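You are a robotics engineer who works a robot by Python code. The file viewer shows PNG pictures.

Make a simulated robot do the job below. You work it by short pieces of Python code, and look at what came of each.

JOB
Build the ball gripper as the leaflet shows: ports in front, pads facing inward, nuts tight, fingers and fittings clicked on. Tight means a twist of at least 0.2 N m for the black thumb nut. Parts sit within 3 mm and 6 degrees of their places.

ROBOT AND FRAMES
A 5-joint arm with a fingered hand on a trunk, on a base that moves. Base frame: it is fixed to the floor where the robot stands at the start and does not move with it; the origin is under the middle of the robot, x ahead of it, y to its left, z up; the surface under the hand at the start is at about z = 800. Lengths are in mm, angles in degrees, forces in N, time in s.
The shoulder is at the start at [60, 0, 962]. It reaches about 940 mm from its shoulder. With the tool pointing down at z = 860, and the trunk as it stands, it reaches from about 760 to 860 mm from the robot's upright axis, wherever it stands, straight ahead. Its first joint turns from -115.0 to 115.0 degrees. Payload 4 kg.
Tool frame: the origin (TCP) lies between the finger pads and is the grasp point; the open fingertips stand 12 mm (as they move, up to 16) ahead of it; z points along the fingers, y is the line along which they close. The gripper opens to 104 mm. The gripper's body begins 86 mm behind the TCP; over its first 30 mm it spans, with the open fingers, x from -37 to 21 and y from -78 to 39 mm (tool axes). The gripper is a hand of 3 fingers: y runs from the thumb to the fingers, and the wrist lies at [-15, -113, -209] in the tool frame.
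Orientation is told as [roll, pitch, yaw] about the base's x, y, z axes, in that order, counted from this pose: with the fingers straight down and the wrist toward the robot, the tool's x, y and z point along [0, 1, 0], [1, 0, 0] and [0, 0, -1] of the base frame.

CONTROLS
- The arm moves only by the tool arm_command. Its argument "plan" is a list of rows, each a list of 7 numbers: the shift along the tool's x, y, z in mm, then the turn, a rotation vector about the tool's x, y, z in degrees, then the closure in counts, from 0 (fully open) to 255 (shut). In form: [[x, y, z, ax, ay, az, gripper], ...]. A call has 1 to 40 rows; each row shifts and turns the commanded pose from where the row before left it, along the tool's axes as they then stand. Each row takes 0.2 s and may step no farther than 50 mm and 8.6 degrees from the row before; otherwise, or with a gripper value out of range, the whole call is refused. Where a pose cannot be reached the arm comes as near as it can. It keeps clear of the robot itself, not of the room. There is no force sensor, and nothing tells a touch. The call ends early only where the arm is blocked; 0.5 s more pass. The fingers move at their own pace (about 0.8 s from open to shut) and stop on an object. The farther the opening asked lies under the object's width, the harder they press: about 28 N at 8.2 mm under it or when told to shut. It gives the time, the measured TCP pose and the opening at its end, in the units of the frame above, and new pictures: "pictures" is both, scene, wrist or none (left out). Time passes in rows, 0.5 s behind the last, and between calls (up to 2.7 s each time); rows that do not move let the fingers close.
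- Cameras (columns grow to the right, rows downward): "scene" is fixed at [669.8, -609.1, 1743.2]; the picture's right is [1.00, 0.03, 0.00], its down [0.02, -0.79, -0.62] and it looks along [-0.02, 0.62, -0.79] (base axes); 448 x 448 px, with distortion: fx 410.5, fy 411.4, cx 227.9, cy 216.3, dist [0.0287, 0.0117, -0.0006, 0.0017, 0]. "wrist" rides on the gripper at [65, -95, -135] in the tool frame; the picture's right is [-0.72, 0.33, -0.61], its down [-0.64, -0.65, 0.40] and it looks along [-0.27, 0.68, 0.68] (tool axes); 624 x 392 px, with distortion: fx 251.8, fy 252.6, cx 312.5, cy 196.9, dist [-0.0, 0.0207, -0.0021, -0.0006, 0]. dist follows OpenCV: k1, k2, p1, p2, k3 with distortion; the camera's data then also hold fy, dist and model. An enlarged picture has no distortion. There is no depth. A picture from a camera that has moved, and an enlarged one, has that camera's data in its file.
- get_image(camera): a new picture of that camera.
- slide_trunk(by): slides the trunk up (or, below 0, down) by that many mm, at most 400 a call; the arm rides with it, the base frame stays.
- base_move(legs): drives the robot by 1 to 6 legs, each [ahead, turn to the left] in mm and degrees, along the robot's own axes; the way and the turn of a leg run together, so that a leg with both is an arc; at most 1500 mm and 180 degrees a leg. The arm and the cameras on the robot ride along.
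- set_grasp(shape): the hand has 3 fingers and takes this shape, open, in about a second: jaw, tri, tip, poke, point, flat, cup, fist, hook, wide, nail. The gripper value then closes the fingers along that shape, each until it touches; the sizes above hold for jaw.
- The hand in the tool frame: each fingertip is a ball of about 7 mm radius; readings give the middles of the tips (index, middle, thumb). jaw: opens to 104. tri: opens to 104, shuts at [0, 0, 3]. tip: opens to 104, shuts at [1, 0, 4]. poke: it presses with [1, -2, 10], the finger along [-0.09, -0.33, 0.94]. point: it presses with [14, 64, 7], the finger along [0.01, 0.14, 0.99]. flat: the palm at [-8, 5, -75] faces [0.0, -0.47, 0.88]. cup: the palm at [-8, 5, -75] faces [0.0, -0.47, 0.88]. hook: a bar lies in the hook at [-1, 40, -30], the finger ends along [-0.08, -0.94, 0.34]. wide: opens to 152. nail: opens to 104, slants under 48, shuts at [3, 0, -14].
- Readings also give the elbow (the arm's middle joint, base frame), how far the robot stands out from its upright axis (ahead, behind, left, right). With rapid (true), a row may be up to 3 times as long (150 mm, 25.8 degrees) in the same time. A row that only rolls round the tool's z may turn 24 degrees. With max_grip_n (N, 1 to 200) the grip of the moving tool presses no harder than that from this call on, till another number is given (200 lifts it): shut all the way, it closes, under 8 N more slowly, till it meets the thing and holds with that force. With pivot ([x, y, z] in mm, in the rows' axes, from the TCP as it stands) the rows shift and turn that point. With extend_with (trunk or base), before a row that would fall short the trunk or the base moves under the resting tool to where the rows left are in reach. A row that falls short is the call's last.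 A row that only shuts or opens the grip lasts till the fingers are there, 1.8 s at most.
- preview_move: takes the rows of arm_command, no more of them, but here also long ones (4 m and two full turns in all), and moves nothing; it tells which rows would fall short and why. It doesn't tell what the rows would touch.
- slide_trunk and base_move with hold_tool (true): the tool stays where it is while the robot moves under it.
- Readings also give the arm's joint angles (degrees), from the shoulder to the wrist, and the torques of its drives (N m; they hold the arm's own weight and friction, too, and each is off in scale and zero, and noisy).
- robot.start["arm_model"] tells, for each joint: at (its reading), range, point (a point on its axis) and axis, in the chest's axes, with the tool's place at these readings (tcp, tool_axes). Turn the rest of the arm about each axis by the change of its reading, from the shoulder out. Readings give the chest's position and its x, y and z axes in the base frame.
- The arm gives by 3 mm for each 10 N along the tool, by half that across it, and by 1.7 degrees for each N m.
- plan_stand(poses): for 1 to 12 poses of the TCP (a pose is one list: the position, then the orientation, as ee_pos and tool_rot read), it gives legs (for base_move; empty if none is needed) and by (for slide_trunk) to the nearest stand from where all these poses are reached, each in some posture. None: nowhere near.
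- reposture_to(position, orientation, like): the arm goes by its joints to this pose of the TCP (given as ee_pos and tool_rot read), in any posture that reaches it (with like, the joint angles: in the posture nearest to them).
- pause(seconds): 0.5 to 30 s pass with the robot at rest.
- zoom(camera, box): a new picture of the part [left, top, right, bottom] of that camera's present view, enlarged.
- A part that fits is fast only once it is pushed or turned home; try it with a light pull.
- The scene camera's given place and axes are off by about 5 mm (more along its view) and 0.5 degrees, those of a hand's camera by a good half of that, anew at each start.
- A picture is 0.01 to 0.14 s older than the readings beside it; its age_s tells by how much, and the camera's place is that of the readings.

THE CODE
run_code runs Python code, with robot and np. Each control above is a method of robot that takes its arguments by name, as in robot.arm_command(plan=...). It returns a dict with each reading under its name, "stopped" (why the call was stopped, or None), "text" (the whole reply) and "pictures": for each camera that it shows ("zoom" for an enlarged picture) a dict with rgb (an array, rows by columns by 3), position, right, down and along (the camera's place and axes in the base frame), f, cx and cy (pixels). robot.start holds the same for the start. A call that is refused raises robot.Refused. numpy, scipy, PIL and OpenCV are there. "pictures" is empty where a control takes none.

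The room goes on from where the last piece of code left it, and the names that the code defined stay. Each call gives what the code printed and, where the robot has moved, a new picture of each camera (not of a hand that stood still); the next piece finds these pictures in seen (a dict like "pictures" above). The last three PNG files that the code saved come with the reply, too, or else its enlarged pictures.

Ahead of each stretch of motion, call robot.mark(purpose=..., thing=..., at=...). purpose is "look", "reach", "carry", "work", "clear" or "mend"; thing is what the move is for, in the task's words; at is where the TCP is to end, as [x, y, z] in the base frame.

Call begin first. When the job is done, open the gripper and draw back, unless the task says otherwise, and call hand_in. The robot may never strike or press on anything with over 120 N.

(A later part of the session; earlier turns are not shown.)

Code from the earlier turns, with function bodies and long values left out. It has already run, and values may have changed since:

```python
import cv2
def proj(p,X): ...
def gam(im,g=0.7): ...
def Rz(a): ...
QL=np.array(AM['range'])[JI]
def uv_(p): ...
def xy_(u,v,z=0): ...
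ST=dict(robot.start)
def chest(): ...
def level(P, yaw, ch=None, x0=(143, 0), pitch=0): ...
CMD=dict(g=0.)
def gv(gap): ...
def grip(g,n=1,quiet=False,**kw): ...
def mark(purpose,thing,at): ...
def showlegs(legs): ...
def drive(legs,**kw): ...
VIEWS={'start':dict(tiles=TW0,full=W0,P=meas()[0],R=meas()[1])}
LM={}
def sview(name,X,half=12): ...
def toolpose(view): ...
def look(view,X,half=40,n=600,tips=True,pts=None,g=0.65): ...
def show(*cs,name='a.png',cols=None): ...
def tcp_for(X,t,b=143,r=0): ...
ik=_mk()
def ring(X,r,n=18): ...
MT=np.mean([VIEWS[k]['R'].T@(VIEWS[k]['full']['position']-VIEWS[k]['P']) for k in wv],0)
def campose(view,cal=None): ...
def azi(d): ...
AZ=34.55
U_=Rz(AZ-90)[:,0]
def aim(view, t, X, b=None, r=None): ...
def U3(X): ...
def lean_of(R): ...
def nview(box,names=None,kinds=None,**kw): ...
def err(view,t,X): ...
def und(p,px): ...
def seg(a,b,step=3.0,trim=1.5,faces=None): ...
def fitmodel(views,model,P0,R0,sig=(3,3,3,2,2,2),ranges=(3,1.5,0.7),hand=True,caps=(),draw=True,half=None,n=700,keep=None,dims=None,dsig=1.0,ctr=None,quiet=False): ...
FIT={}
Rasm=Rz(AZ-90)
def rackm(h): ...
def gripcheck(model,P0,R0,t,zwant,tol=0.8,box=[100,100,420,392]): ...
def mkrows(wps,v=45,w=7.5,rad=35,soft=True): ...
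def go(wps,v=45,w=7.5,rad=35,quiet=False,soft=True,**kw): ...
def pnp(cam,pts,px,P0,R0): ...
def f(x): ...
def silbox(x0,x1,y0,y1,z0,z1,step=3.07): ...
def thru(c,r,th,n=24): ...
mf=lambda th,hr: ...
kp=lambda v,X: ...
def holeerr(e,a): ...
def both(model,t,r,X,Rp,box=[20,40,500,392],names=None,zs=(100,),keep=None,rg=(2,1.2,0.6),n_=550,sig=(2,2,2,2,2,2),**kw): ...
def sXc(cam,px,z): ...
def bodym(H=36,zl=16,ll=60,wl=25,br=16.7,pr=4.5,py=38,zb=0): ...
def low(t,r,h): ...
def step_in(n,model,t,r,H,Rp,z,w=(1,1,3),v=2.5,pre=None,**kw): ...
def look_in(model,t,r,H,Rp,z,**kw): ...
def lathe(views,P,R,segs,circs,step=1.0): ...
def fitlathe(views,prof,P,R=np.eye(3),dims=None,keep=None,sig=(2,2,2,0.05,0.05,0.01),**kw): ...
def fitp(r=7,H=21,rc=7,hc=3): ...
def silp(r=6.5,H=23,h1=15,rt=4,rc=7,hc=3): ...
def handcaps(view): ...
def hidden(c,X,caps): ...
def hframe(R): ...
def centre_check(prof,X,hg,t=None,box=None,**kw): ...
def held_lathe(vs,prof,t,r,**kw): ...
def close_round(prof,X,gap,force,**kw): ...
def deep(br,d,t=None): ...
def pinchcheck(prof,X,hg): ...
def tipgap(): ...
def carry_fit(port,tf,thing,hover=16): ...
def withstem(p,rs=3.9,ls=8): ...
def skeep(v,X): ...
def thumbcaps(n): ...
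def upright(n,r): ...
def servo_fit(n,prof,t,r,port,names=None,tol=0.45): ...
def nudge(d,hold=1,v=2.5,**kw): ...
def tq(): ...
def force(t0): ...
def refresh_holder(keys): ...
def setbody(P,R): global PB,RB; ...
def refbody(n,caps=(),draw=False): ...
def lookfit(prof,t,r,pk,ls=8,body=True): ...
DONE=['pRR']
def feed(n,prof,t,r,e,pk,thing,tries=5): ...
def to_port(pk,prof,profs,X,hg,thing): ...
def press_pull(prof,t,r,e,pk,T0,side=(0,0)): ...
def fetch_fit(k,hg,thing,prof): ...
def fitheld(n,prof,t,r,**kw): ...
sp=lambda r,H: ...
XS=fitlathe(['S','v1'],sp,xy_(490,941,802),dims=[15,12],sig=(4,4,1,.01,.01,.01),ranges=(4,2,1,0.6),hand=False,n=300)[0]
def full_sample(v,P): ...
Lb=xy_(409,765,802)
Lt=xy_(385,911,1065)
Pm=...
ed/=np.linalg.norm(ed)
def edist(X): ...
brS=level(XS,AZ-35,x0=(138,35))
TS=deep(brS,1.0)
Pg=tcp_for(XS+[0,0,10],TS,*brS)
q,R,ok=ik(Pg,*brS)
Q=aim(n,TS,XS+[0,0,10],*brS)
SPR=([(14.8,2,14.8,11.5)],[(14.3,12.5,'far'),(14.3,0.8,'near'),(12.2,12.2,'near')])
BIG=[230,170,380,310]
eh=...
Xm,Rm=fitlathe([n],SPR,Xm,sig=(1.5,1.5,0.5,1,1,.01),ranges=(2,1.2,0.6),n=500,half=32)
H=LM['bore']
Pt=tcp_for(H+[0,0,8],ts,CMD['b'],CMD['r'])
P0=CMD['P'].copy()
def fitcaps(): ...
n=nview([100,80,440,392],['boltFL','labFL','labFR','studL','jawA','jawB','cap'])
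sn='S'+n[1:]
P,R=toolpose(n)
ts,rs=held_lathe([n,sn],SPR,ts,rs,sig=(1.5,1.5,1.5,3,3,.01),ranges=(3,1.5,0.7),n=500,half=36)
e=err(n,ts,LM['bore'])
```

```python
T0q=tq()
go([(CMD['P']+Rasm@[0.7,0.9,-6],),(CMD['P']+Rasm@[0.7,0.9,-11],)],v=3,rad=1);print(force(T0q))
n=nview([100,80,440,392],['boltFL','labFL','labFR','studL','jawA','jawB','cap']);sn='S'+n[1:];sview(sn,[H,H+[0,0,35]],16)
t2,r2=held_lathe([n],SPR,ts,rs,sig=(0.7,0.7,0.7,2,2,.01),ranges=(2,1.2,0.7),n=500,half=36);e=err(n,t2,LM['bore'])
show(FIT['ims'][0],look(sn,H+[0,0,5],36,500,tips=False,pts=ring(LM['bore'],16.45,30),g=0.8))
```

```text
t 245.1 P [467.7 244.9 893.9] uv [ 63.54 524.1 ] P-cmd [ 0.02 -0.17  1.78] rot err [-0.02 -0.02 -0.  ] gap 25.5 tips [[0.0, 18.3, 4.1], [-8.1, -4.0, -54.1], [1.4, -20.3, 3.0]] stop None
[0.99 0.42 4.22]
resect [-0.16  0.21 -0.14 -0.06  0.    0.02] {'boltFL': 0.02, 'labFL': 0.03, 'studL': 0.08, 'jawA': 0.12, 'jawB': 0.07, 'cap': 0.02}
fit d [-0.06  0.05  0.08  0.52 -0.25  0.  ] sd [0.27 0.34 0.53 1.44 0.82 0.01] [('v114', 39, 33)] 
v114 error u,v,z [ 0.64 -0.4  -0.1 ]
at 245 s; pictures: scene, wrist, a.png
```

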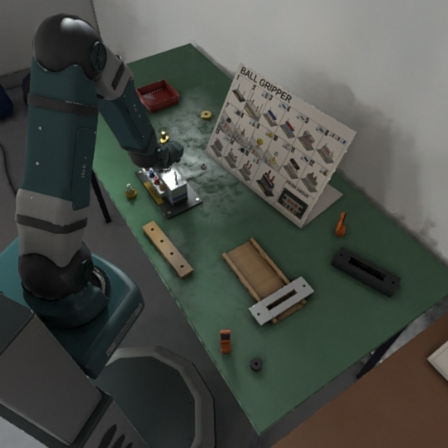

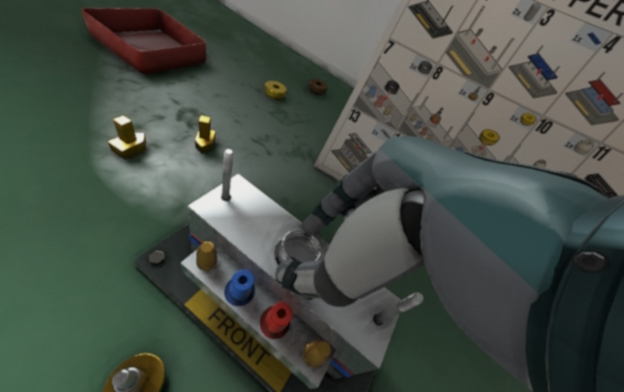

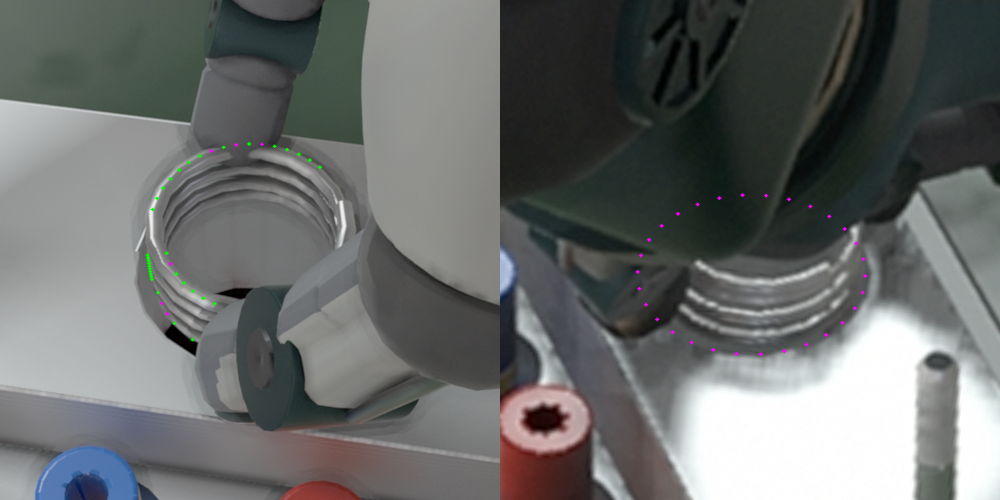

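```python
nudge(Rasm@[-1.3,0.1,1.0],hold=1);print(force(T0q))
n=nview([100,80,440,392],['boltFL','labFL','labFR','studL','jawA','jawB','cap']);sn='S'+n[1:];sview(sn,[H,H+[0,0,35]],16)
t2,r2=held_lathe([n],SPR,ts,rs,sig=(0.7,0.7,0.7,2,2,.01),ranges=(2,1.2,0.7),n=500,half=36);e=err(n,t2,LM['bore']);print(toolpose(n)[0][2]-LM['bore'][2])
show(FIT['ims'][0],look(sn,H+[0,0,5],36,500,tips=False,pts=ring(LM['bore'],16.45,30),g=0.8))
```

```text
[2.16 1.74 3.01]
resect [ 0.67  0.21 -0.16 -0.03  0.02  0.  ] {'boltFL': 0.02, 'labFL': 0.04, 'studL': 0.09, 'jawA': 0.09, 'jawB': 0.07, 'cap': 0.02}
fit d [-0.07 -0.22 -0.16  0.17 -0.51 -0.  ] sd [0.28 0.34 0.53 1.34 0.83 0.01] [('v115', 41, 33)] 
v115 error u,v,z [-0.03 -0.64 -0.07]
12.10375271531575
at 246 s; pictures: scene, wrist, a.png
```

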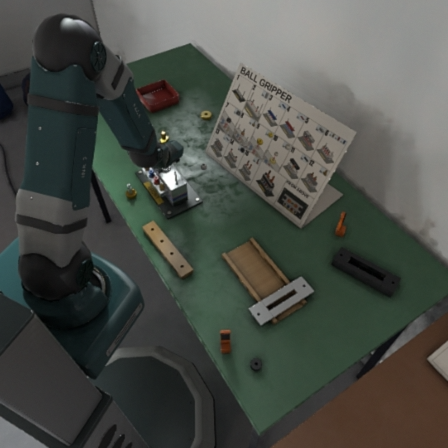

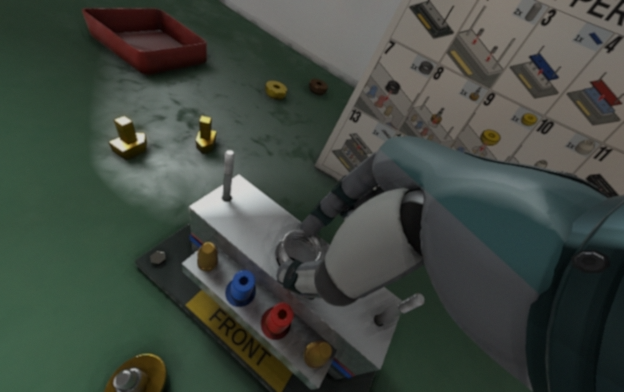

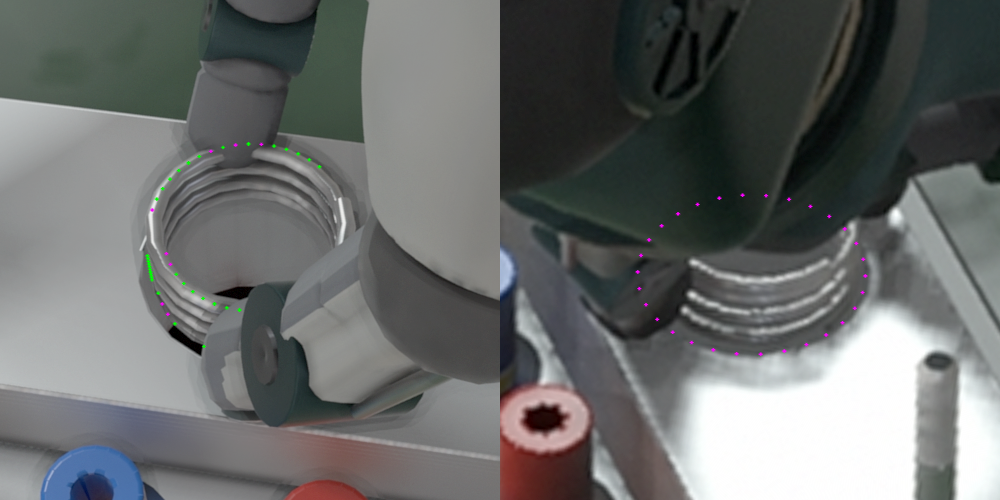

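```python
nudge(Rasm@[0.3,0.5,1.4],hold=1,max_grip_n=1.5);print(force(T0q))
n=nview([100,80,440,392],['boltFL','labFL','labFR','studL','jawA','jawB','cap'])
t2,r2=held_lathe([n],SPR,ts,rs,sig=(0.7,0.7,0.7,2,2,.01),ranges=(2,1.2,0.7),n=500,half=36);e=err(n,t2,LM['bore'])
if np.hypot(*e[:2])<0.9:
    mark('clear','spring',CMD['P']+[0,0,70]);grip(gv(36),quiet=True,max_grip_n=10)
    n=nview([230,170,380,330]);show(look(n,H+[0,0,-5],36,500,tips=False,g=0.5))
```

```text
[2.4  0.01 1.5 ]
resect [-1.31 -0.34 -0.57 -0.09 -0.    0.05] {'boltFL': 0.04, 'labFL': 0.04, 'studL': 0.09, 'jawA': 0.17, 'jawB': 0.12, 'cap': 0.08}
fit d [ 0.23 -0.52 -0.1  -0.04 -0.58 -0.  ] sd [0.27 0.33 0.53 1.56 0.85 0.01] [('v116', 42, 28)] 
v116 error u,v,z [-0.12  0.41  0.74]
at 248 s; pictures: scene, wrist, a.png
```

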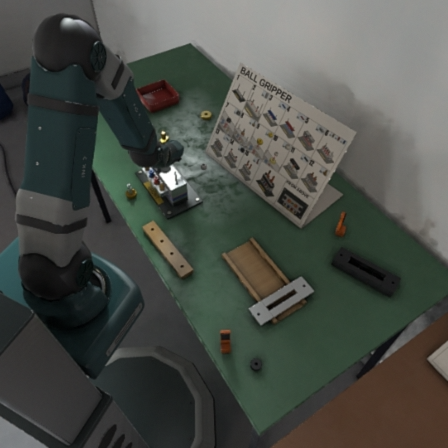

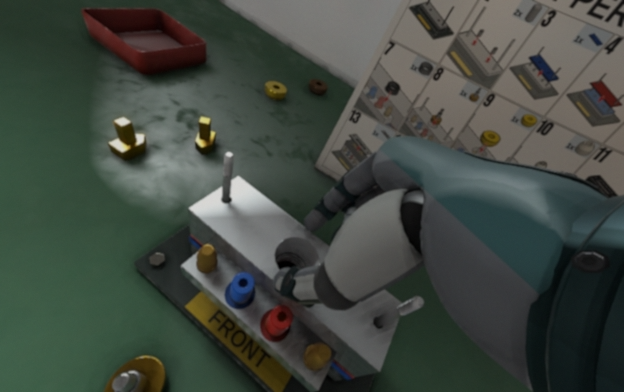

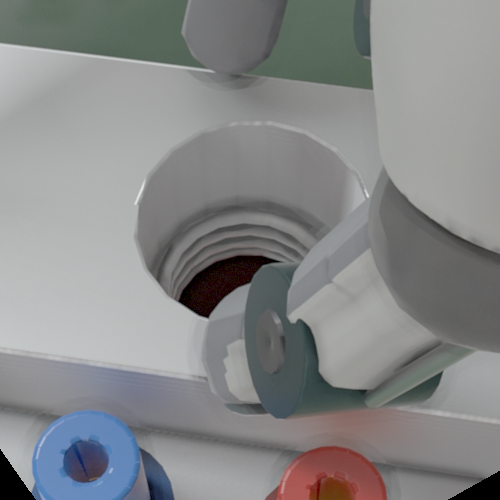

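```python
def pisp(R=16,h=12,r1=6,h1=34,r2=4,h2=46):return [(R,1,R,h-1),(r1,h+8,r1,h1-1),(r2,h1+4,r2,h2-1.5)],[(R-0.2,h-0.2,'all'),(R-0.2,0.2,'near'),(r1,h+0.01,'near'),(r1-0.2,h1,'near'),(r2-1,h2,'all')]
XP=fitlathe(['S','v8','v107'],pisp,xy_(28,413,801.7),dims=[16,12,6,34,4,46],sig=(3,3,1,.01,.01,.01),dsig=1.5,ranges=(4,2,1.2,0.6),hand=False,n=400)[0];print(U3(XP))
```

```text
fit d [ 2.18 -0.28 -0.34 -0.   -0.    0.  ] sd [0.03 0.08 0.16 0.01 0.01 0.01] [('S', 167, 110), ('v8', 0, 0), ('v107', 168, 121)] [15.76 12.13  5.92 34.07  3.94 47.58]
[ 29.47 414.64 801.36]
at 248 s; pictures: a.png
```

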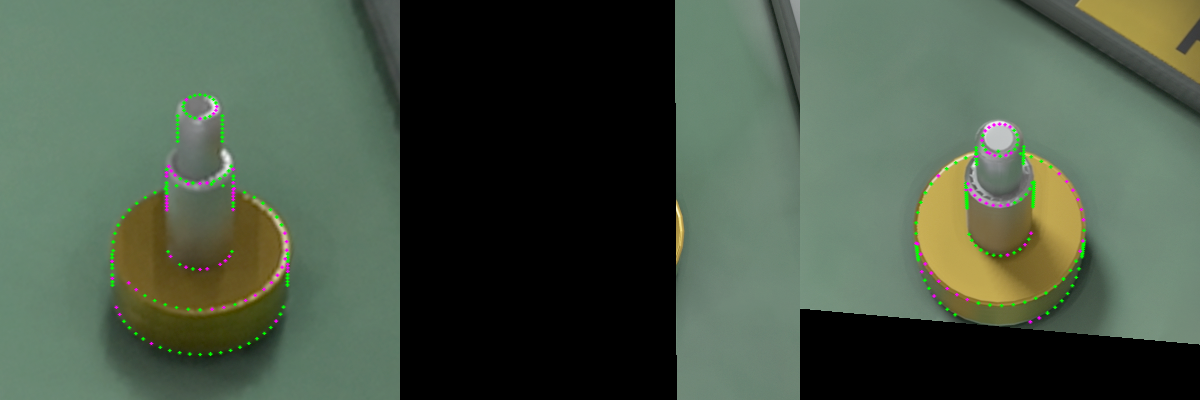

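```python
PIS=([(15.95,1,15.95,11),(5.95,20,5.95,33),(3.95,38,3.95,45)],[(15.8,11.8,'all'),(15.7,0.2,'near'),(5.95,12.01,'near'),(2.5,48,'all')])
TIP=np.array([0.4,-1.2,3.2])
Q=tcp_for(XP+[0,0,29],TIP,143,0);mark('reach','piston',Q)
P0=CMD['P'].copy()
go([(P0+[0,0,40],),(Q*[1,1,0]+[0,0,925],143,0,gv(23)),(Q,)],v=38,rad=30)
PB2=[215,170,380,330]
n,Xm,e,eh=centre_check(PIS,XP,29,TIP,box=PB2,half=36)
if abs(eh[0])>0.8 or abs(eh[2])>2 or abs(eh[1])>2:
    nudge(e*0.7,hold=0);n,Xm,e,eh=centre_check(PIS,XP,29,TIP,box=PB2,half=36)
if abs(eh[0])<1.1:
    grip(255,max_grip_n=9)
    n=nview(PB2);P,R=toolpose(n);Xm,Rm=fitlathe([n],PIS,Xm,sig=(1.5,1.5,0.5,1,1,.01),ranges=(2,1.2,0.6),n=500,half=36);tp,rp=R.T@(Xm-P),R.T@Rm;print(tp+rp@[0,0,29])
```

```text
t 250.9 P [359.9 211.4 833.7] uv [ 29.99 416.32] P-cmd [ 1.27 -0.68  0.14] rot err [-0.11 -0.01 -0.14] gap 19.8 tips [[0.3, 17.5, 4.4], [-9.4, -3.6, -46.9], [0.0, -18.5, 2.6]] stop None
fit d [-0.41 -0.22 -0.1  -0.   -0.   -0.  ] sd [0.13 0.2  0.32 0.01 0.01 0.01] [('v118', 123, 91)] 
part minus pinch (left, ahead, up) [ 0.31 -0.19 -0.09]
t 252.2 P [359.9 211.3 833.5] uv [ 30.08 416.26] P-cmd [ 1.27 -0.78 -0.06] rot err [-0.11 -0.01 -0.14] gap 6.4 tips [[0.7, 9.9, 4.1], [-8.5, -4.8, -52.2], [0.2, -12.5, 2.4]] stop None
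fit d [-0.13 -0.58  0.14 -0.75 -0.47  0.  ] sd [0.15 0.19 0.34 0.25 0.23 0.01] [('v119', 124, 97)] 
[ 1.09 -1.49  3.  ]
at 252 s; pictures: scene, wrist, a.png
```

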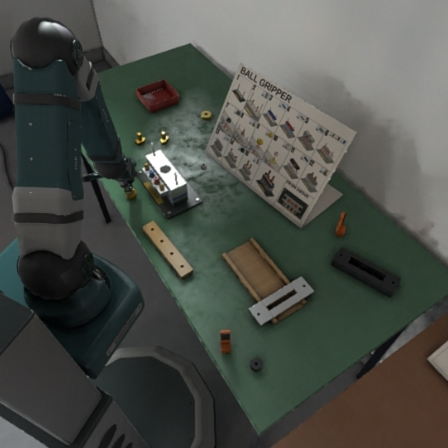

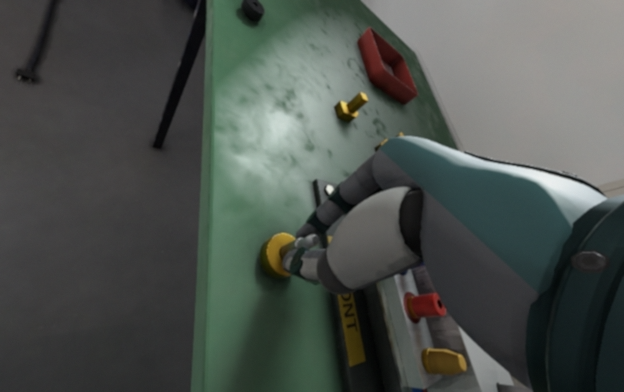

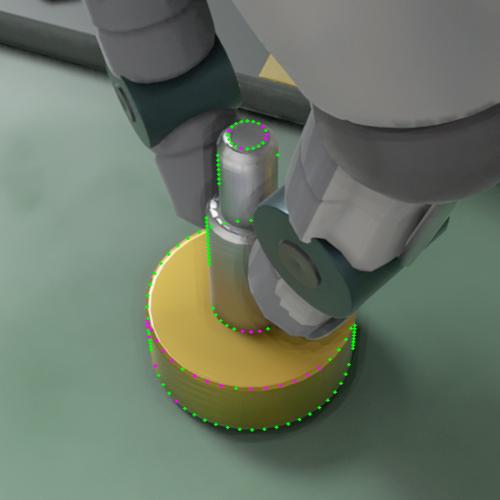

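```python
H=LM['bore'];Pt=tcp_for(H+[0,0,6],tp);mark('carry','piston',Pt-[0,0,27])
P0=CMD['P'].copy()
go([(P0*[1,1,0]+[0,0,945],),(Pt*[1,1,0]+[0,0,945],),(Pt,)],v=32,rad=28)
AN=['boltFL','boltFR','labFL','labFR','studL','jawA','jawB','cap']
def lookround(prof,t,r,X,rad,hh,half=36,body=True,names=None,hand=True,rg=(3,1.5,0.8,0.5),keep=None,box=[100,60,440,392]):
    n=nview(box,names or AN);sn='S'+n[1:];P,R=toolpose(n);sview(sn,[P+R@t-[0,0,8],P+R@t+[0,0,hh]],14)
    if body:refbody(n,caps=fitcaps()+[(P+R@t+[0,0,5],P+R@t+[0,0,7],rad+3),(P+R@t,P+R@t+[0,0,hh],8)])
    t,r=held_lathe([n,sn],prof,t,r,sig=(1.5,1.5,1.5,3,3,.01),ranges=rg,n=480,half=half,hand=hand,keep=keep);print('axis',Rasm.T@R@r[:,2],'t',t);return n,t,r,err(n,t,LM['bore'] if X is None else X)
n,tp,rp,e=lookround(PIS,tp,rp,None,16,48)
```

```text
t 254.9 P [467.5 246.2 919.6] uv [ 62.35 524.67] P-cmd [ 0.86  0.44 -0.28] rot err [-0.2   0.04 -0.08] gap 6.0 tips [[0.7, 9.9, 4.1], [-9.0, -2.4, -59.3], [0.4, -11.1, 3.5]] stop None
resect [-0.43 -0.69 -0.95 -0.11 -0.02  0.04] {'boltFL': 0.07, 'labFL': 0.07, 'labFR': 0.09, 'studL': 0.13, 'jawA': 0.1, 'jawB': 0.1, 'cap': 0.24}
body [ 0.23  0.12 46.53] -0.13049528897920482
fit d [-0.01  0.28 -0.41 -0.62  0.15  0.  ] sd [0.07 0.09 0.1  0.19 0.17 0.01] [('v120', 116, 94), ('S120', 113, 84)] 
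axis [-0.02  0.01  1.  ] t [ 0.92 -1.55 32.4 ]
v120 error u,v,z [-1.   -0.1   4.19]
at 255 s; pictures: scene, wrist, a.png
```

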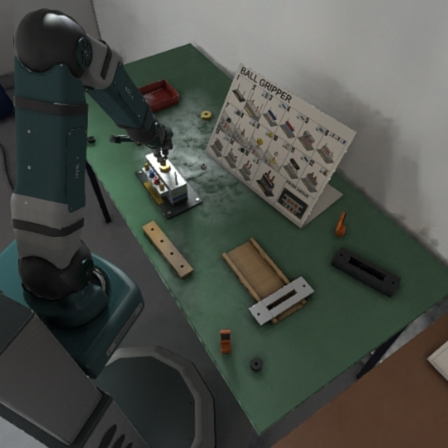

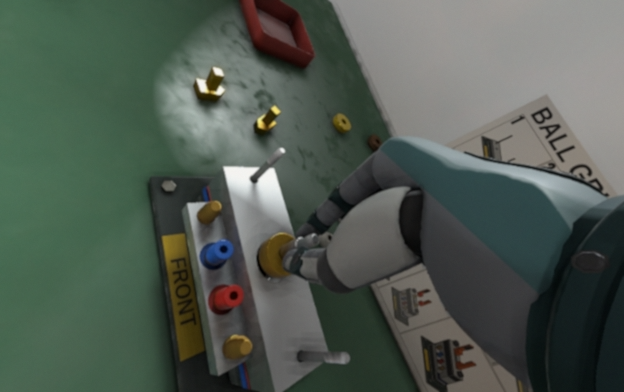

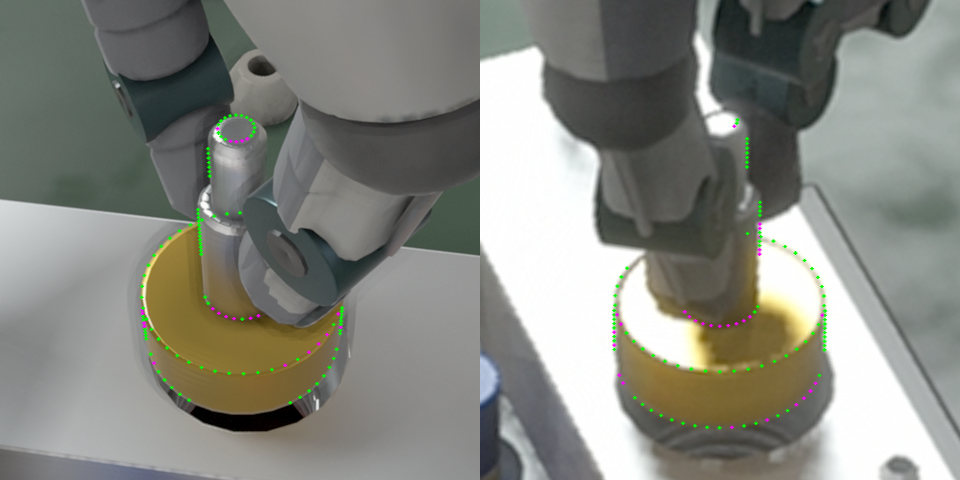

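```python
x=upright(n,rp);T0q=tq()
Q=aim(n,tp,LM['bore']+[0,0,-4],*x)+Rasm@[-0.25,0,0]
go([(Q+[0,0,5.5],*x),(Q,)],v=3,w=1.5,rad=1);print(force(T0q))
n,tp,rp,e=lookround(([PIS[0][1],PIS[0][2]],[PIS[1][0],PIS[1][2],PIS[1][3]]),tp,rp,None,16,48,body=False)
if e[2]<-2.5 and force(T0q)[2]<2.5:
    go([(CMD['P']+Rasm@np.r_[-0.5*e[:2],-(19.5+e[2])],)],v=5);print(force(T0q))
    n,tp,rp,e=lookround(([PIS[0][1],PIS[0][2]],[PIS[1][3]]),tp,rp,None,16,48,body=False)
```

```text
t 256.2 P [468.4 244.4 909.4] uv [ 64.35 524.39] P-cmd [ 1.16  0.12 -2.31] rot err [-0.31  0.06 -0.08] gap 6.0 tips [[0.7, 9.9, 4.1], [-9.0, -2.4, -59.3], [0.4, -11.1, 3.5]] stop None
[0.44 0.02 0.62]
resect [-0.11  0.54 -0.19 -0.06  0.04  0.04] {'boltFL': 0.04, 'labFL': 0.06, 'labFR': 0.04, 'studL': 0.07, 'jawA': 0.03, 'jawB': 0.05, 'cap': 0.05}
fit d [-0.46 -0.79 -0.14 -1.12  0.57  0.  ] sd [0.11 0.14 0.13 0.24 0.21 0.01] [('v121', 82, 65), ('S121', 65, 54)] 
axis [-0.01  0.02  1.  ] t [ 1.18 -2.43 32.52]
v121 error u,v,z [ 0.44 -0.66 -4.32]
t 257.5 P [469.4 244.6 893.5] uv [ 64.75 525.33] P-cmd [ 2.02 -0.05 -3.04] rot err [-0.21  0.04 -0.07] gap 6.0 tips [[0.7, 9.9, 4.1], [-9.0, -2.4, -59.3], [0.4, -11.1, 3.5]] stop None
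[ 0.1  -0.02  0.54]
resect [-0.56  0.96  0.73 -0.1   0.03  0.02] {'boltFL': 0.05, 'labFL': 0.04, 'labFR': 0.02, 'studL': 0.1, 'jawB': 0.07, 'cap': 0.06}
fit d [ 0.26  0.7   0.18  1.25 -0.62  0.  ] sd [0.26 0.36 0.25 0.59 0.45 0.01] [('v122', 40, 37), ('S122', 20, 20)] 
axis [ 0. -0.  1.] t [ 1.09 -1.68 32.36]
v122 error u,v,z [ -0.04   0.71 -19.22]
at 258 s; pictures: scene, wrist, a.png
```

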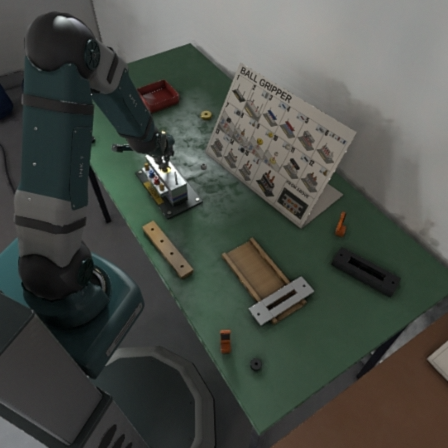

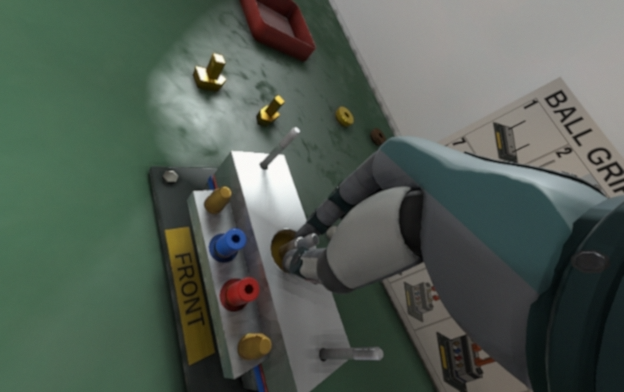

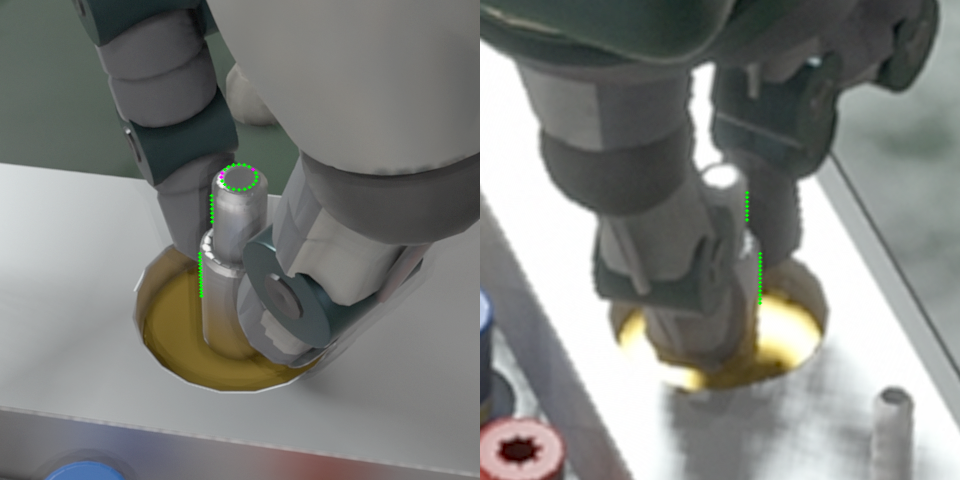

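```python
mark('clear','piston',CMD['P']+[0,0,75]);grip(gv(19),quiet=True)
go([(CMD['P']+[0,0,75],None,None,gv(30))],v=30)
n=nview([100,40,440,392],AN);sn='S'+n[1:];sview(sn,[H,H+[0,0,30]],14);refbody(n,caps=fitcaps()+[(H,H+[0,0,25],7)])
ROD=([(3.95,38,3.95,45),(5.95,25,5.95,33)],[(2.5,48,'all')])
XR_=fitlathe([n,sn],ROD,LM['bore']-[0,0,22],sig=(1,1,2,.5,.5,.01),ranges=(3,1.5,0.7),n=330,half=26,ctr=(0,0,32))[0];print('piston bottom',Rasm.T@(XR_-LM['bore']));ims=FIT['ims']
def capp(R=19,h0=4,H=14,rs=16,rh=6.3):return [(R,h0+1,R,H-1)],[(R-0.4,H-0.2,'all'),(rh,H,'all'),(R-0.3,h0+0.3,'near'),(rs,0.2,'near')]
XC=fitlathe(['S','v15','start'],capp,LM['cap']*[1,1,0]+[0,0,802],dims=[19,4,14.8,16,6.3],sig=(2,2,1,.01,.01,.01),dsig=1.5,ranges=(3,1.5,0.7),hand=False,n=330)[0];print(U3(XC))
show(*(ims+FIT['ims']))
w=VIEWS['v15']['full'];d=und(w,(321,74));print('brown',uv_(w['position']+d*(815-w['position'][2])/d[2]))
```

```text
t 260.5 P [468.6 246.  971. ] uv [ 63.14 525.47] P-cmd [ 1.22  1.35 -0.54] rot err [-0.21  0.04 -0.06] gap 27.3 tips [[-0.3, 21.3, 4.5], [-8.9, -3.9, -47.2], [-0.2, -21.9, 2.5]] stop None
resect [ 0.09 -0.1  -0.76 -0.13  0.02  0.05] {'boltFL': 0.06, 'labFL': 0.07, 'labFR': 0.07, 'studL': 0.14, 'jawA': 0.11, 'jawB': 0.05, 'cap': 0.05}
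body [ 0.19  0.27 46.55] -0.09751915206916806
fit d [ 0.42  0.14  0.29  0.08  0.2  -0.  ] sd [0.22 0.27 0.2  0.39 0.32 0.01] [('v123', 50, 40), ('S123', 50, 37)] 
piston bottom [  0.13   0.43 -21.71]
fit d [ 0.01 -0.04  0.75 -0.    0.    0.  ] sd [0.05 0.1  0.22 0.01 0.01 0.01] [('S', 142, 86), ('v15', 144, 105), ('start', 145, 103)] [18.86  3.26 14.13 15.79  6.26]
[-164.08  794.42  802.75]
brown [-127.36  883.93]
at 260 s; pictures: scene, wrist, a.png
```

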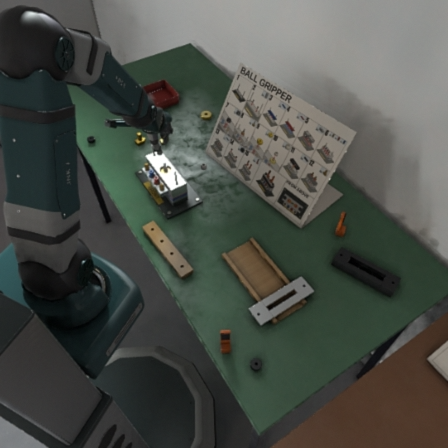

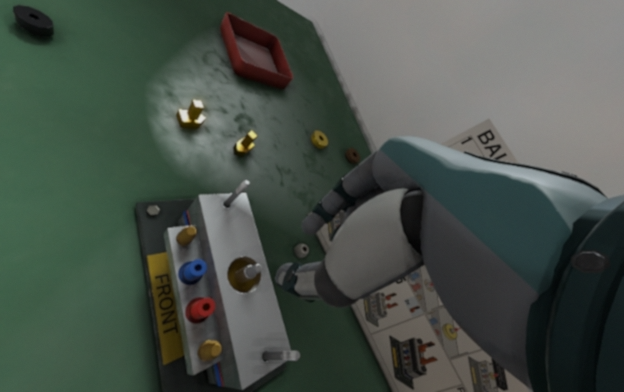

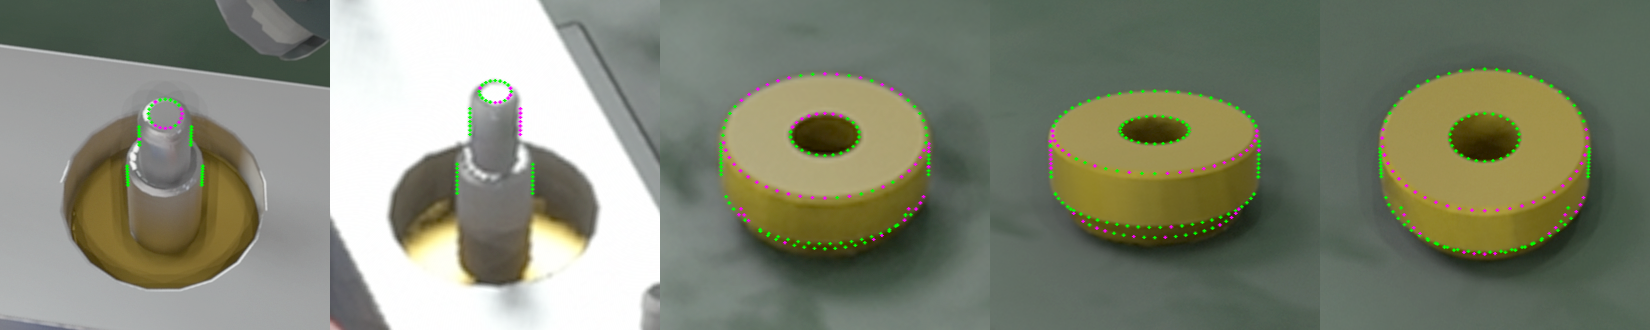

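```python
import inspect
r=robot.get_image(camera='scene'); im=r['pictures']['scene']['rgb']
from PIL import Image
Image.fromarray(im).resize((896,896),Image.LANCZOS).save('a.png')
print(r['text'])
print(ST['text'])
```

```text
taken
clock: 0.0
ee_pos: [462.1, 304.4, 1019.0]
tool_rot: [0.5, 0.0, 34.7]
finger_gap: 103.8
shape: jaw
fingertips: [[5.4, 58.4, 3.2], [-10.7, 59.3, 4.7], [0.1, -59.1, 1.3]]
joint angles: [-35.3, 0.7, 0.0, 107.1, 0.0, 35.3, 0.8]
joint torques: [0.35, -9.25, 0.57, -7.78, 0.04, -0.67, 0.06]
elbow: [95.7, 21.9, 1299.1]
trunk travel left (down, up): [-475.0, 515.0]
robot x, y, heading: [2.5, 1.1, 0.1]
stands out: [536.0, 286.0, 353.0, 326.0]
chest position: [0.1, 0.6, 962.4]
chest axes: [[1.0, 0.0, 0.0], [0.0, 1.0, -0.0001], [0.0, 0.0001, 1.0]]
at 260 s; pictures: a.png
```

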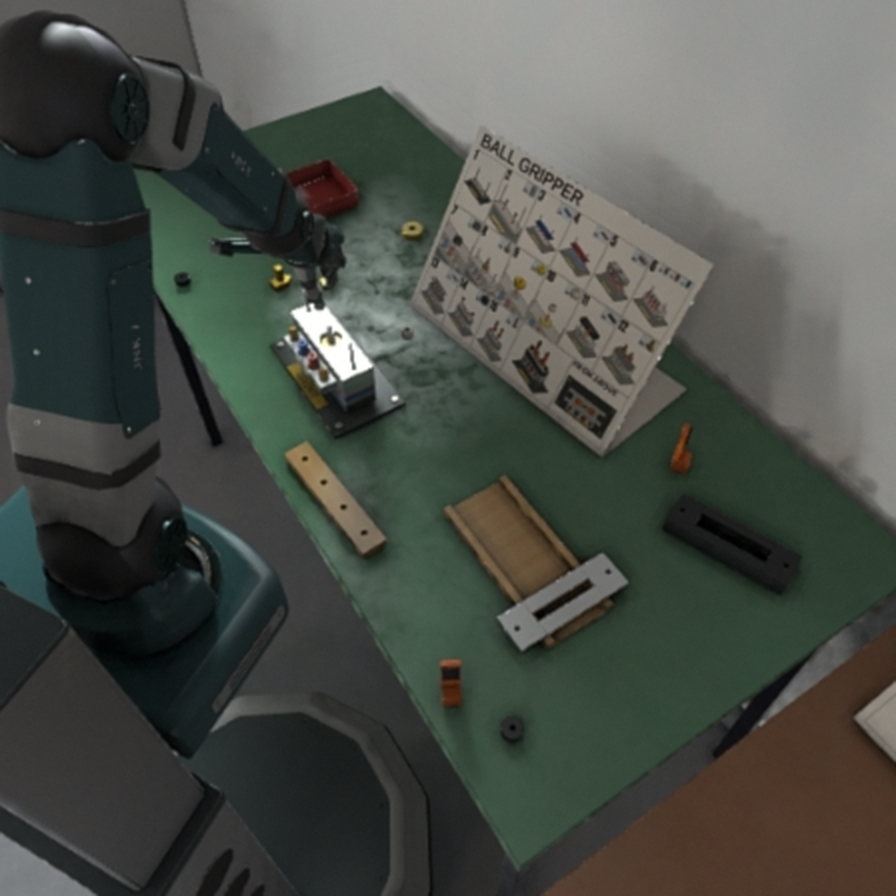

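```python
zs=[robot.zoom(camera='scene',box=b)['pictures']['zoom']['rgb'] for b in ([240,115,310,185],[275,140,345,210],[205,130,275,200],[250,160,320,230])]
print([z.shape for z in zs])
im=np.vstack([np.hstack(zs[:2]),np.hstack(zs[2:])]);im=(255*(im/255.)**0.7).astype('uint8')
Image.fromarray(im).resize((1400,1400),Image.LANCZOS).save('a.png')
```

```text
[(448, 448, 3), (448, 448, 3), (448, 448, 3), (448, 448, 3)]
at 260 s; pictures: a.png
```

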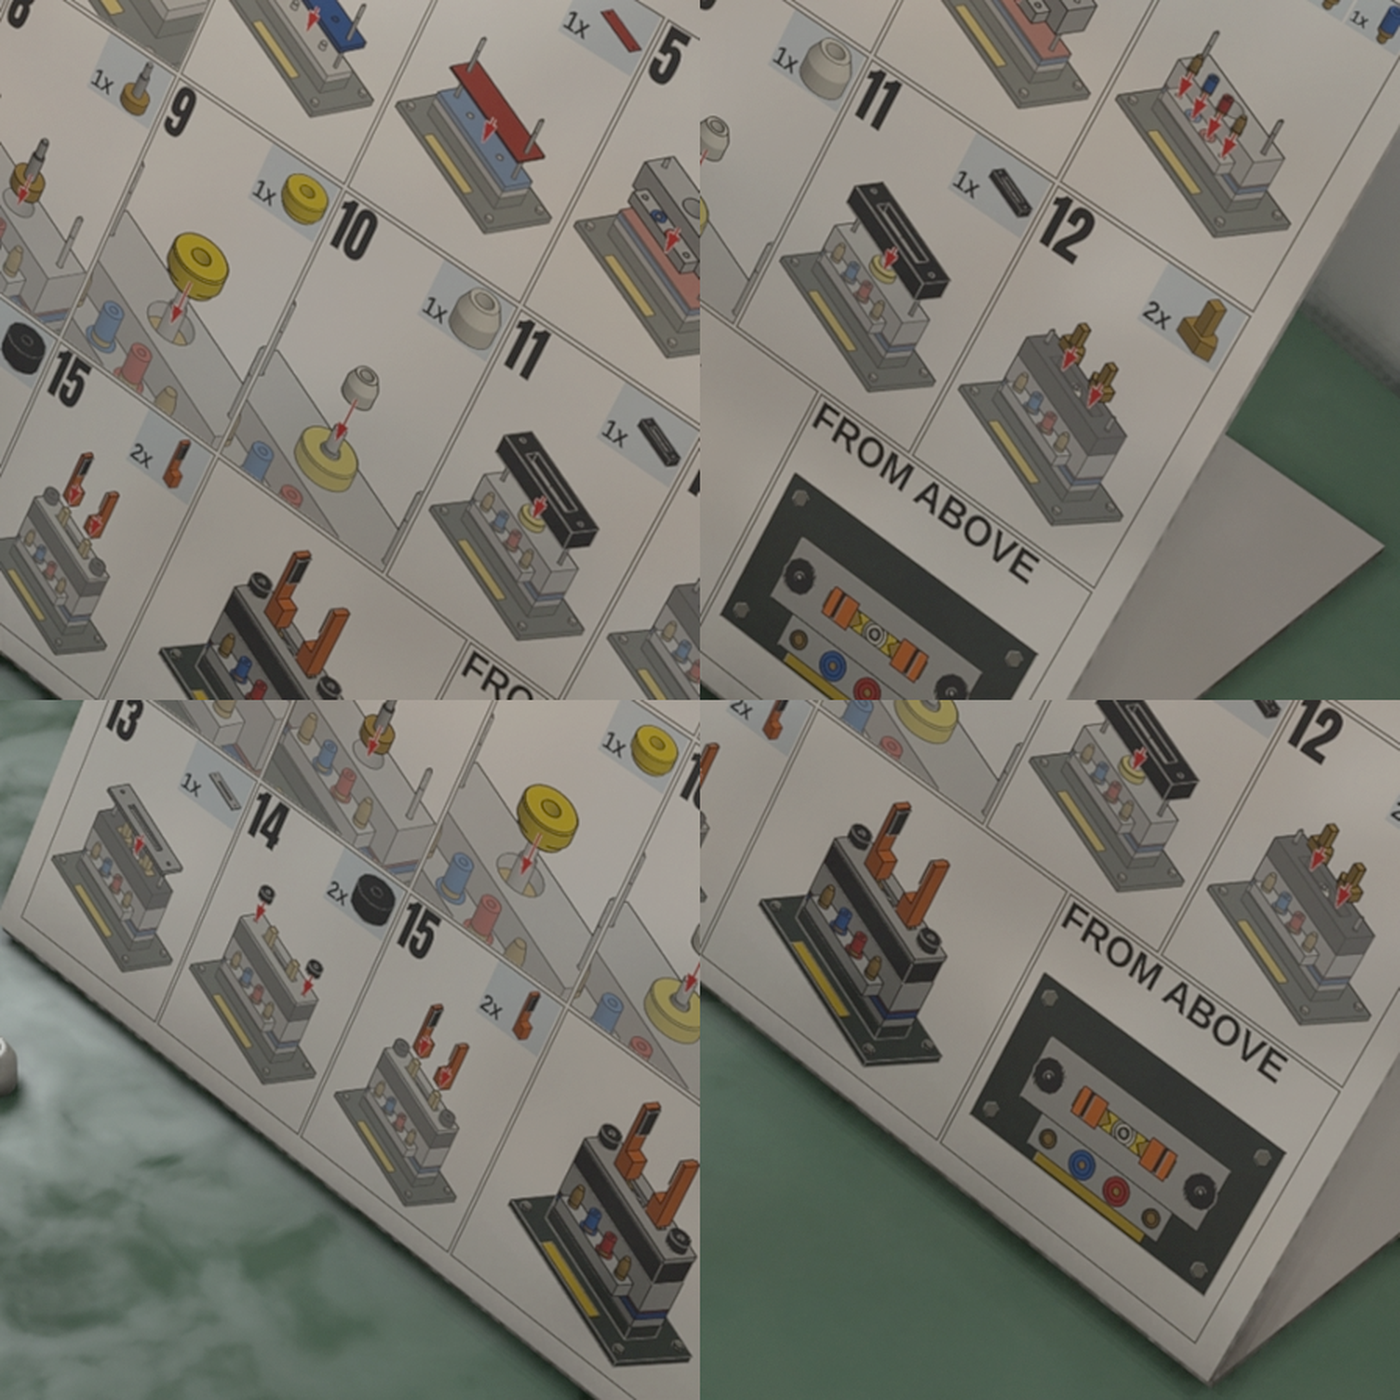

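```python
c,h=chest();print(c,h-AZ,ST['trunk travel left (down, up)'],ST['stands out'])
z=robot.zoom(camera='scene',box=[0,230,200,430])['pictures']['zoom'];im=gam(z['rgb'],0.6).copy();im=cv2.resize(im,None,fx=2,fy=2,interpolation=cv2.INTER_CUBIC)
for dz,col in((-60,(255,255,0)),(-120,(255,0,255)),(-180,(0,255,255)),(-240,(255,0,0))):
    pts=np.array([c+Rz(h)@[x,y,dz] for x,y in((-50,150),(145,150),(170,0),(145,-150),(-50,-150))])
    uv=proj(z,pts)*2;cv2.polylines(im,[uv.astype(np.int32)],False,col,1,cv2.LINE_AA)
Image.fromarray(im).save('a.png')
legs=[[90,0]];ch2=showlegs(legs)
for nm,X in(('cap',XC+[0,0,10]),('cap hi',XC+[0,0,90]),('bore',LM['bore']+[0,0,15]),('bore hi',LM['bore']+[0,0,70]),('cone',LM['cone'])):
    q,R,ok=ik(X,143,0,ch2);print(nm,U3(X),q,ok)
print(QL)
```

```text
[ 343.8 -293.1 1132.9] 30.37634240553959 [-645.0, 345.0] [585.0, 286.0, 326.0, 326.0]
max v chest 396.0 column 233.0
hand [(48, 550), (33, 575), (18, 601)]
end [390.87 194.59] heading 30.4 shoulder [360.53 246.35]
cap [-164.08  794.42  812.75] [-12.23  72.67  52.99  17.34   0.  ] True
cap hi [-164.08  794.42  892.75] [-12.23  63.63  56.93  22.44   0.  ] True
bore [ 62.74 521.9  896.81] [-14.71  21.08 142.69 -20.77   0.  ] True
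bore hi [ 62.74 521.9  951.81] [-14.71  10.33 142.67 -10.     0.  ] True
cone [ 47.26 657.79 814.76] [ -5.23  43.91 118.79 -19.7    0.  ] True
[[-112.  112.]
 [ -18.  155.]
 [   2.  147.]
 [-115.  115.]
 [-172.  172.]]
at 260 s; pictures: a.png
```

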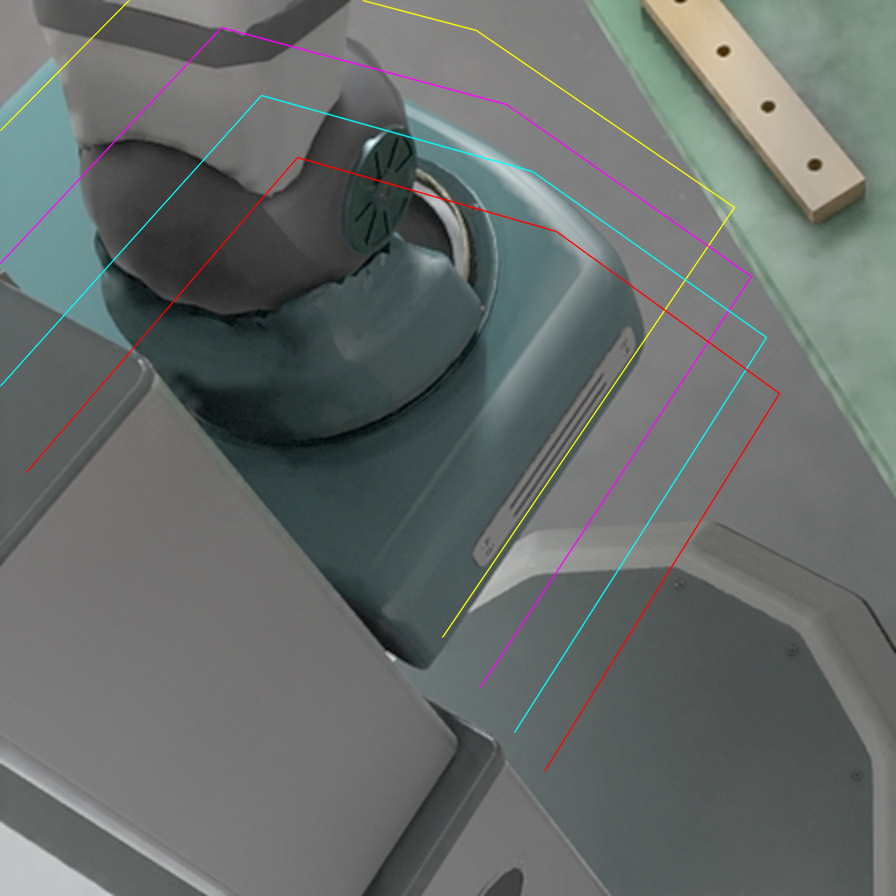

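```python
Xg=np.r_[XC[:2],812.6]
mark('reach','yellow cap',Xg+[0,0,3])
drive([[90,0]])
Ph=tcp_for(Xg+[0,0,24],TIP,143,0)
mid=xy_(-120,715,925)
print(U3(Ph),edist(mid),edist((mid+Ph)/2))
go([(mid,143,0,gv(52)),(Ph+[0,0,22],143,0,gv(52)),(Ph,143,0,gv(52))],v=40)
n,Xm,e,eh=centre_check(capp(18.86,3.26,14.13,15.79,6.26),XC,812.6-XC[2],box=[200,150,400,340],half=32)
print(U3(XC),U3(Xm))
```

```text
base [391.96 195.61] 1132.7 heading 30.37
t 261.8 P [506.4 327.4 969.6] uv [ 17.54 602.76] P-cmd [0. 0. 0.] rot err [-0.01 -0.   -0.18] gap 27.3 tips [[-0.3, 21.3, 4.5], [-8.9, -3.9, -47.2], [-0.2, -21.9, 2.5]] stop None
[-164.6   795.57  839.8 ] 527.9622161102815 544.0255873374361
t 264.5 P [564.1 585.2 840.7] uv [-162.07  796.49] P-cmd [ 2.19 -1.56  0.9 ] rot err [-0.03 -0.1  -0.14] gap 51.9 tips [[0.2, 33.3, 3.0], [-8.9, -3.9, -47.2], [0.5, -33.2, 2.8]] stop None
fit d [ 0.19  0.14  0.81  0.   -0.    0.  ] sd [0.15 0.17 0.33 0.01 0.01 0.01] [('v124', 123, 90)] 
part minus pinch (left, ahead, up) [  1.06   0.77 -24.92]
[-164.08  794.42  802.75] [-164.09  794.66  803.55]
at 264 s; pictures: scene, wrist, a.png
```

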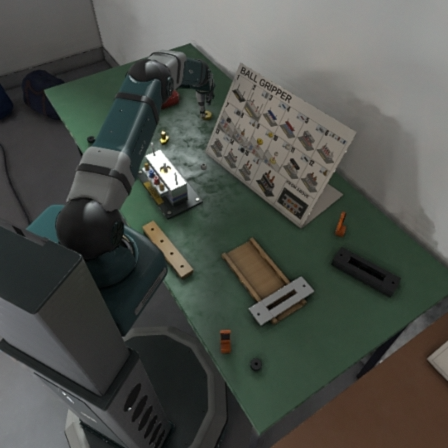

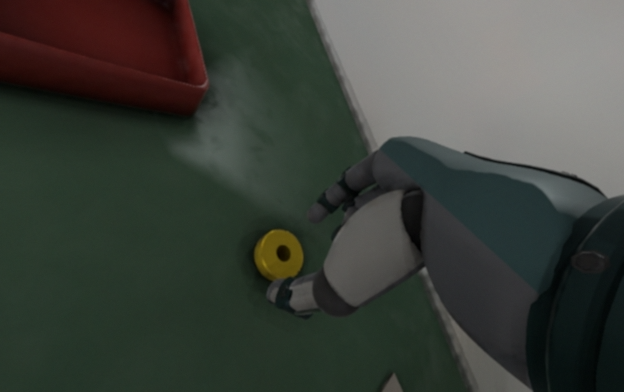

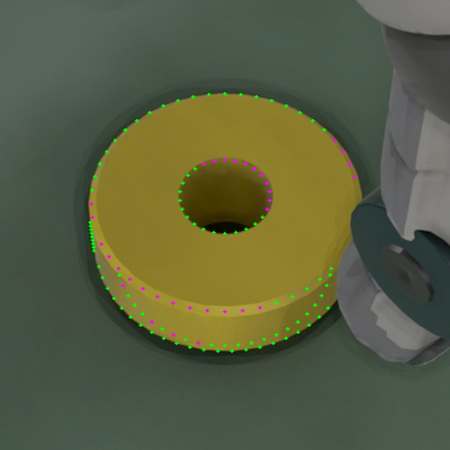

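```python
CAPP=capp(18.86,3.26,14.13,15.79,6.26)
go([(CMD['P']+e*[0.9,0.9,1]+[0,0,0.3],)],v=14)
n,Xm,e,eh=centre_check(CAPP,Xm,812.6-XC[2],box=[220,170,380,330],half=32)
P,R=toolpose(n);print(U3(P),U3(Xm))
```

```text
t 265.6 P [563.4 587.2 816.3] uv [-164.12  797.05] P-cmd [ 2.26 -0.45  1.12] rot err [-0.01 -0.   -0.15] gap 51.9 tips [[0.2, 33.3, 3.0], [-8.9, -3.9, -47.2], [0.5, -33.2, 2.8]] stop None
fit d [-0.65 -0.23 -0.1  -0.    0.   -0.  ] sd [0.18 0.22 0.34 0.01 0.01 0.01] [('v125', 116, 75)] 
part minus pinch (left, ahead, up) [ 0.6  -0.98  0.65]
[-165.    796.27  815.86] [-164.27  793.99  803.45]
at 266 s; pictures: scene, wrist, a.png
```

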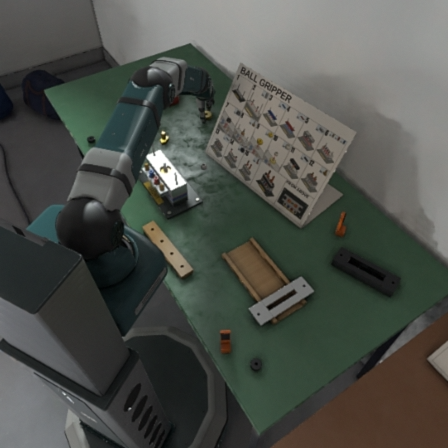

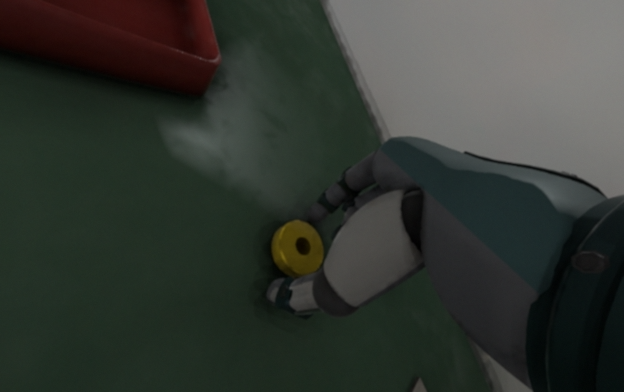

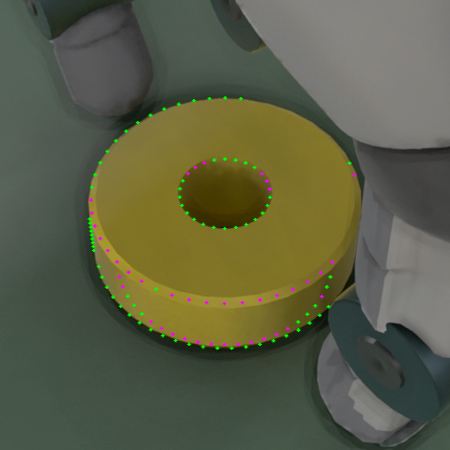

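```python
grip(255,max_grip_n=9)
print(tipgap())
n=nview([220,170,380,330]);P,R=toolpose(n)
Xc,Rc=fitlathe([n],CAPP,Xm,sig=(1.5,1.5,0.7,2,2,.01),ranges=(2.5,1.2,0.6),n=450,half=32)
tC,rC=R.T@(Xc-P),R.T@Rc;print(tC,rC[:,2])
```

```text
t 267.1 P [563.3 587.3 816.1] uv [-164.26  797.02] P-cmd [ 2.16 -0.35  0.92] rot err [-0.01 -0.   -0.15] gap 34.1 tips [[0.5, 21.8, 4.0], [-8.8, -3.6, -52.0], [0.0, -25.2, 2.9]] stop None
47.0
fit d [-0.32 -0.72  0.15 -0.46  0.39  0.  ] sd [0.28 0.38 0.49 0.8  0.64 0.01] [('v126', 97, 66)] 
[ 1.03 -2.98 12.05] [-0.    0.01 -1.  ]
at 267 s; pictures: scene, wrist, a.png
```

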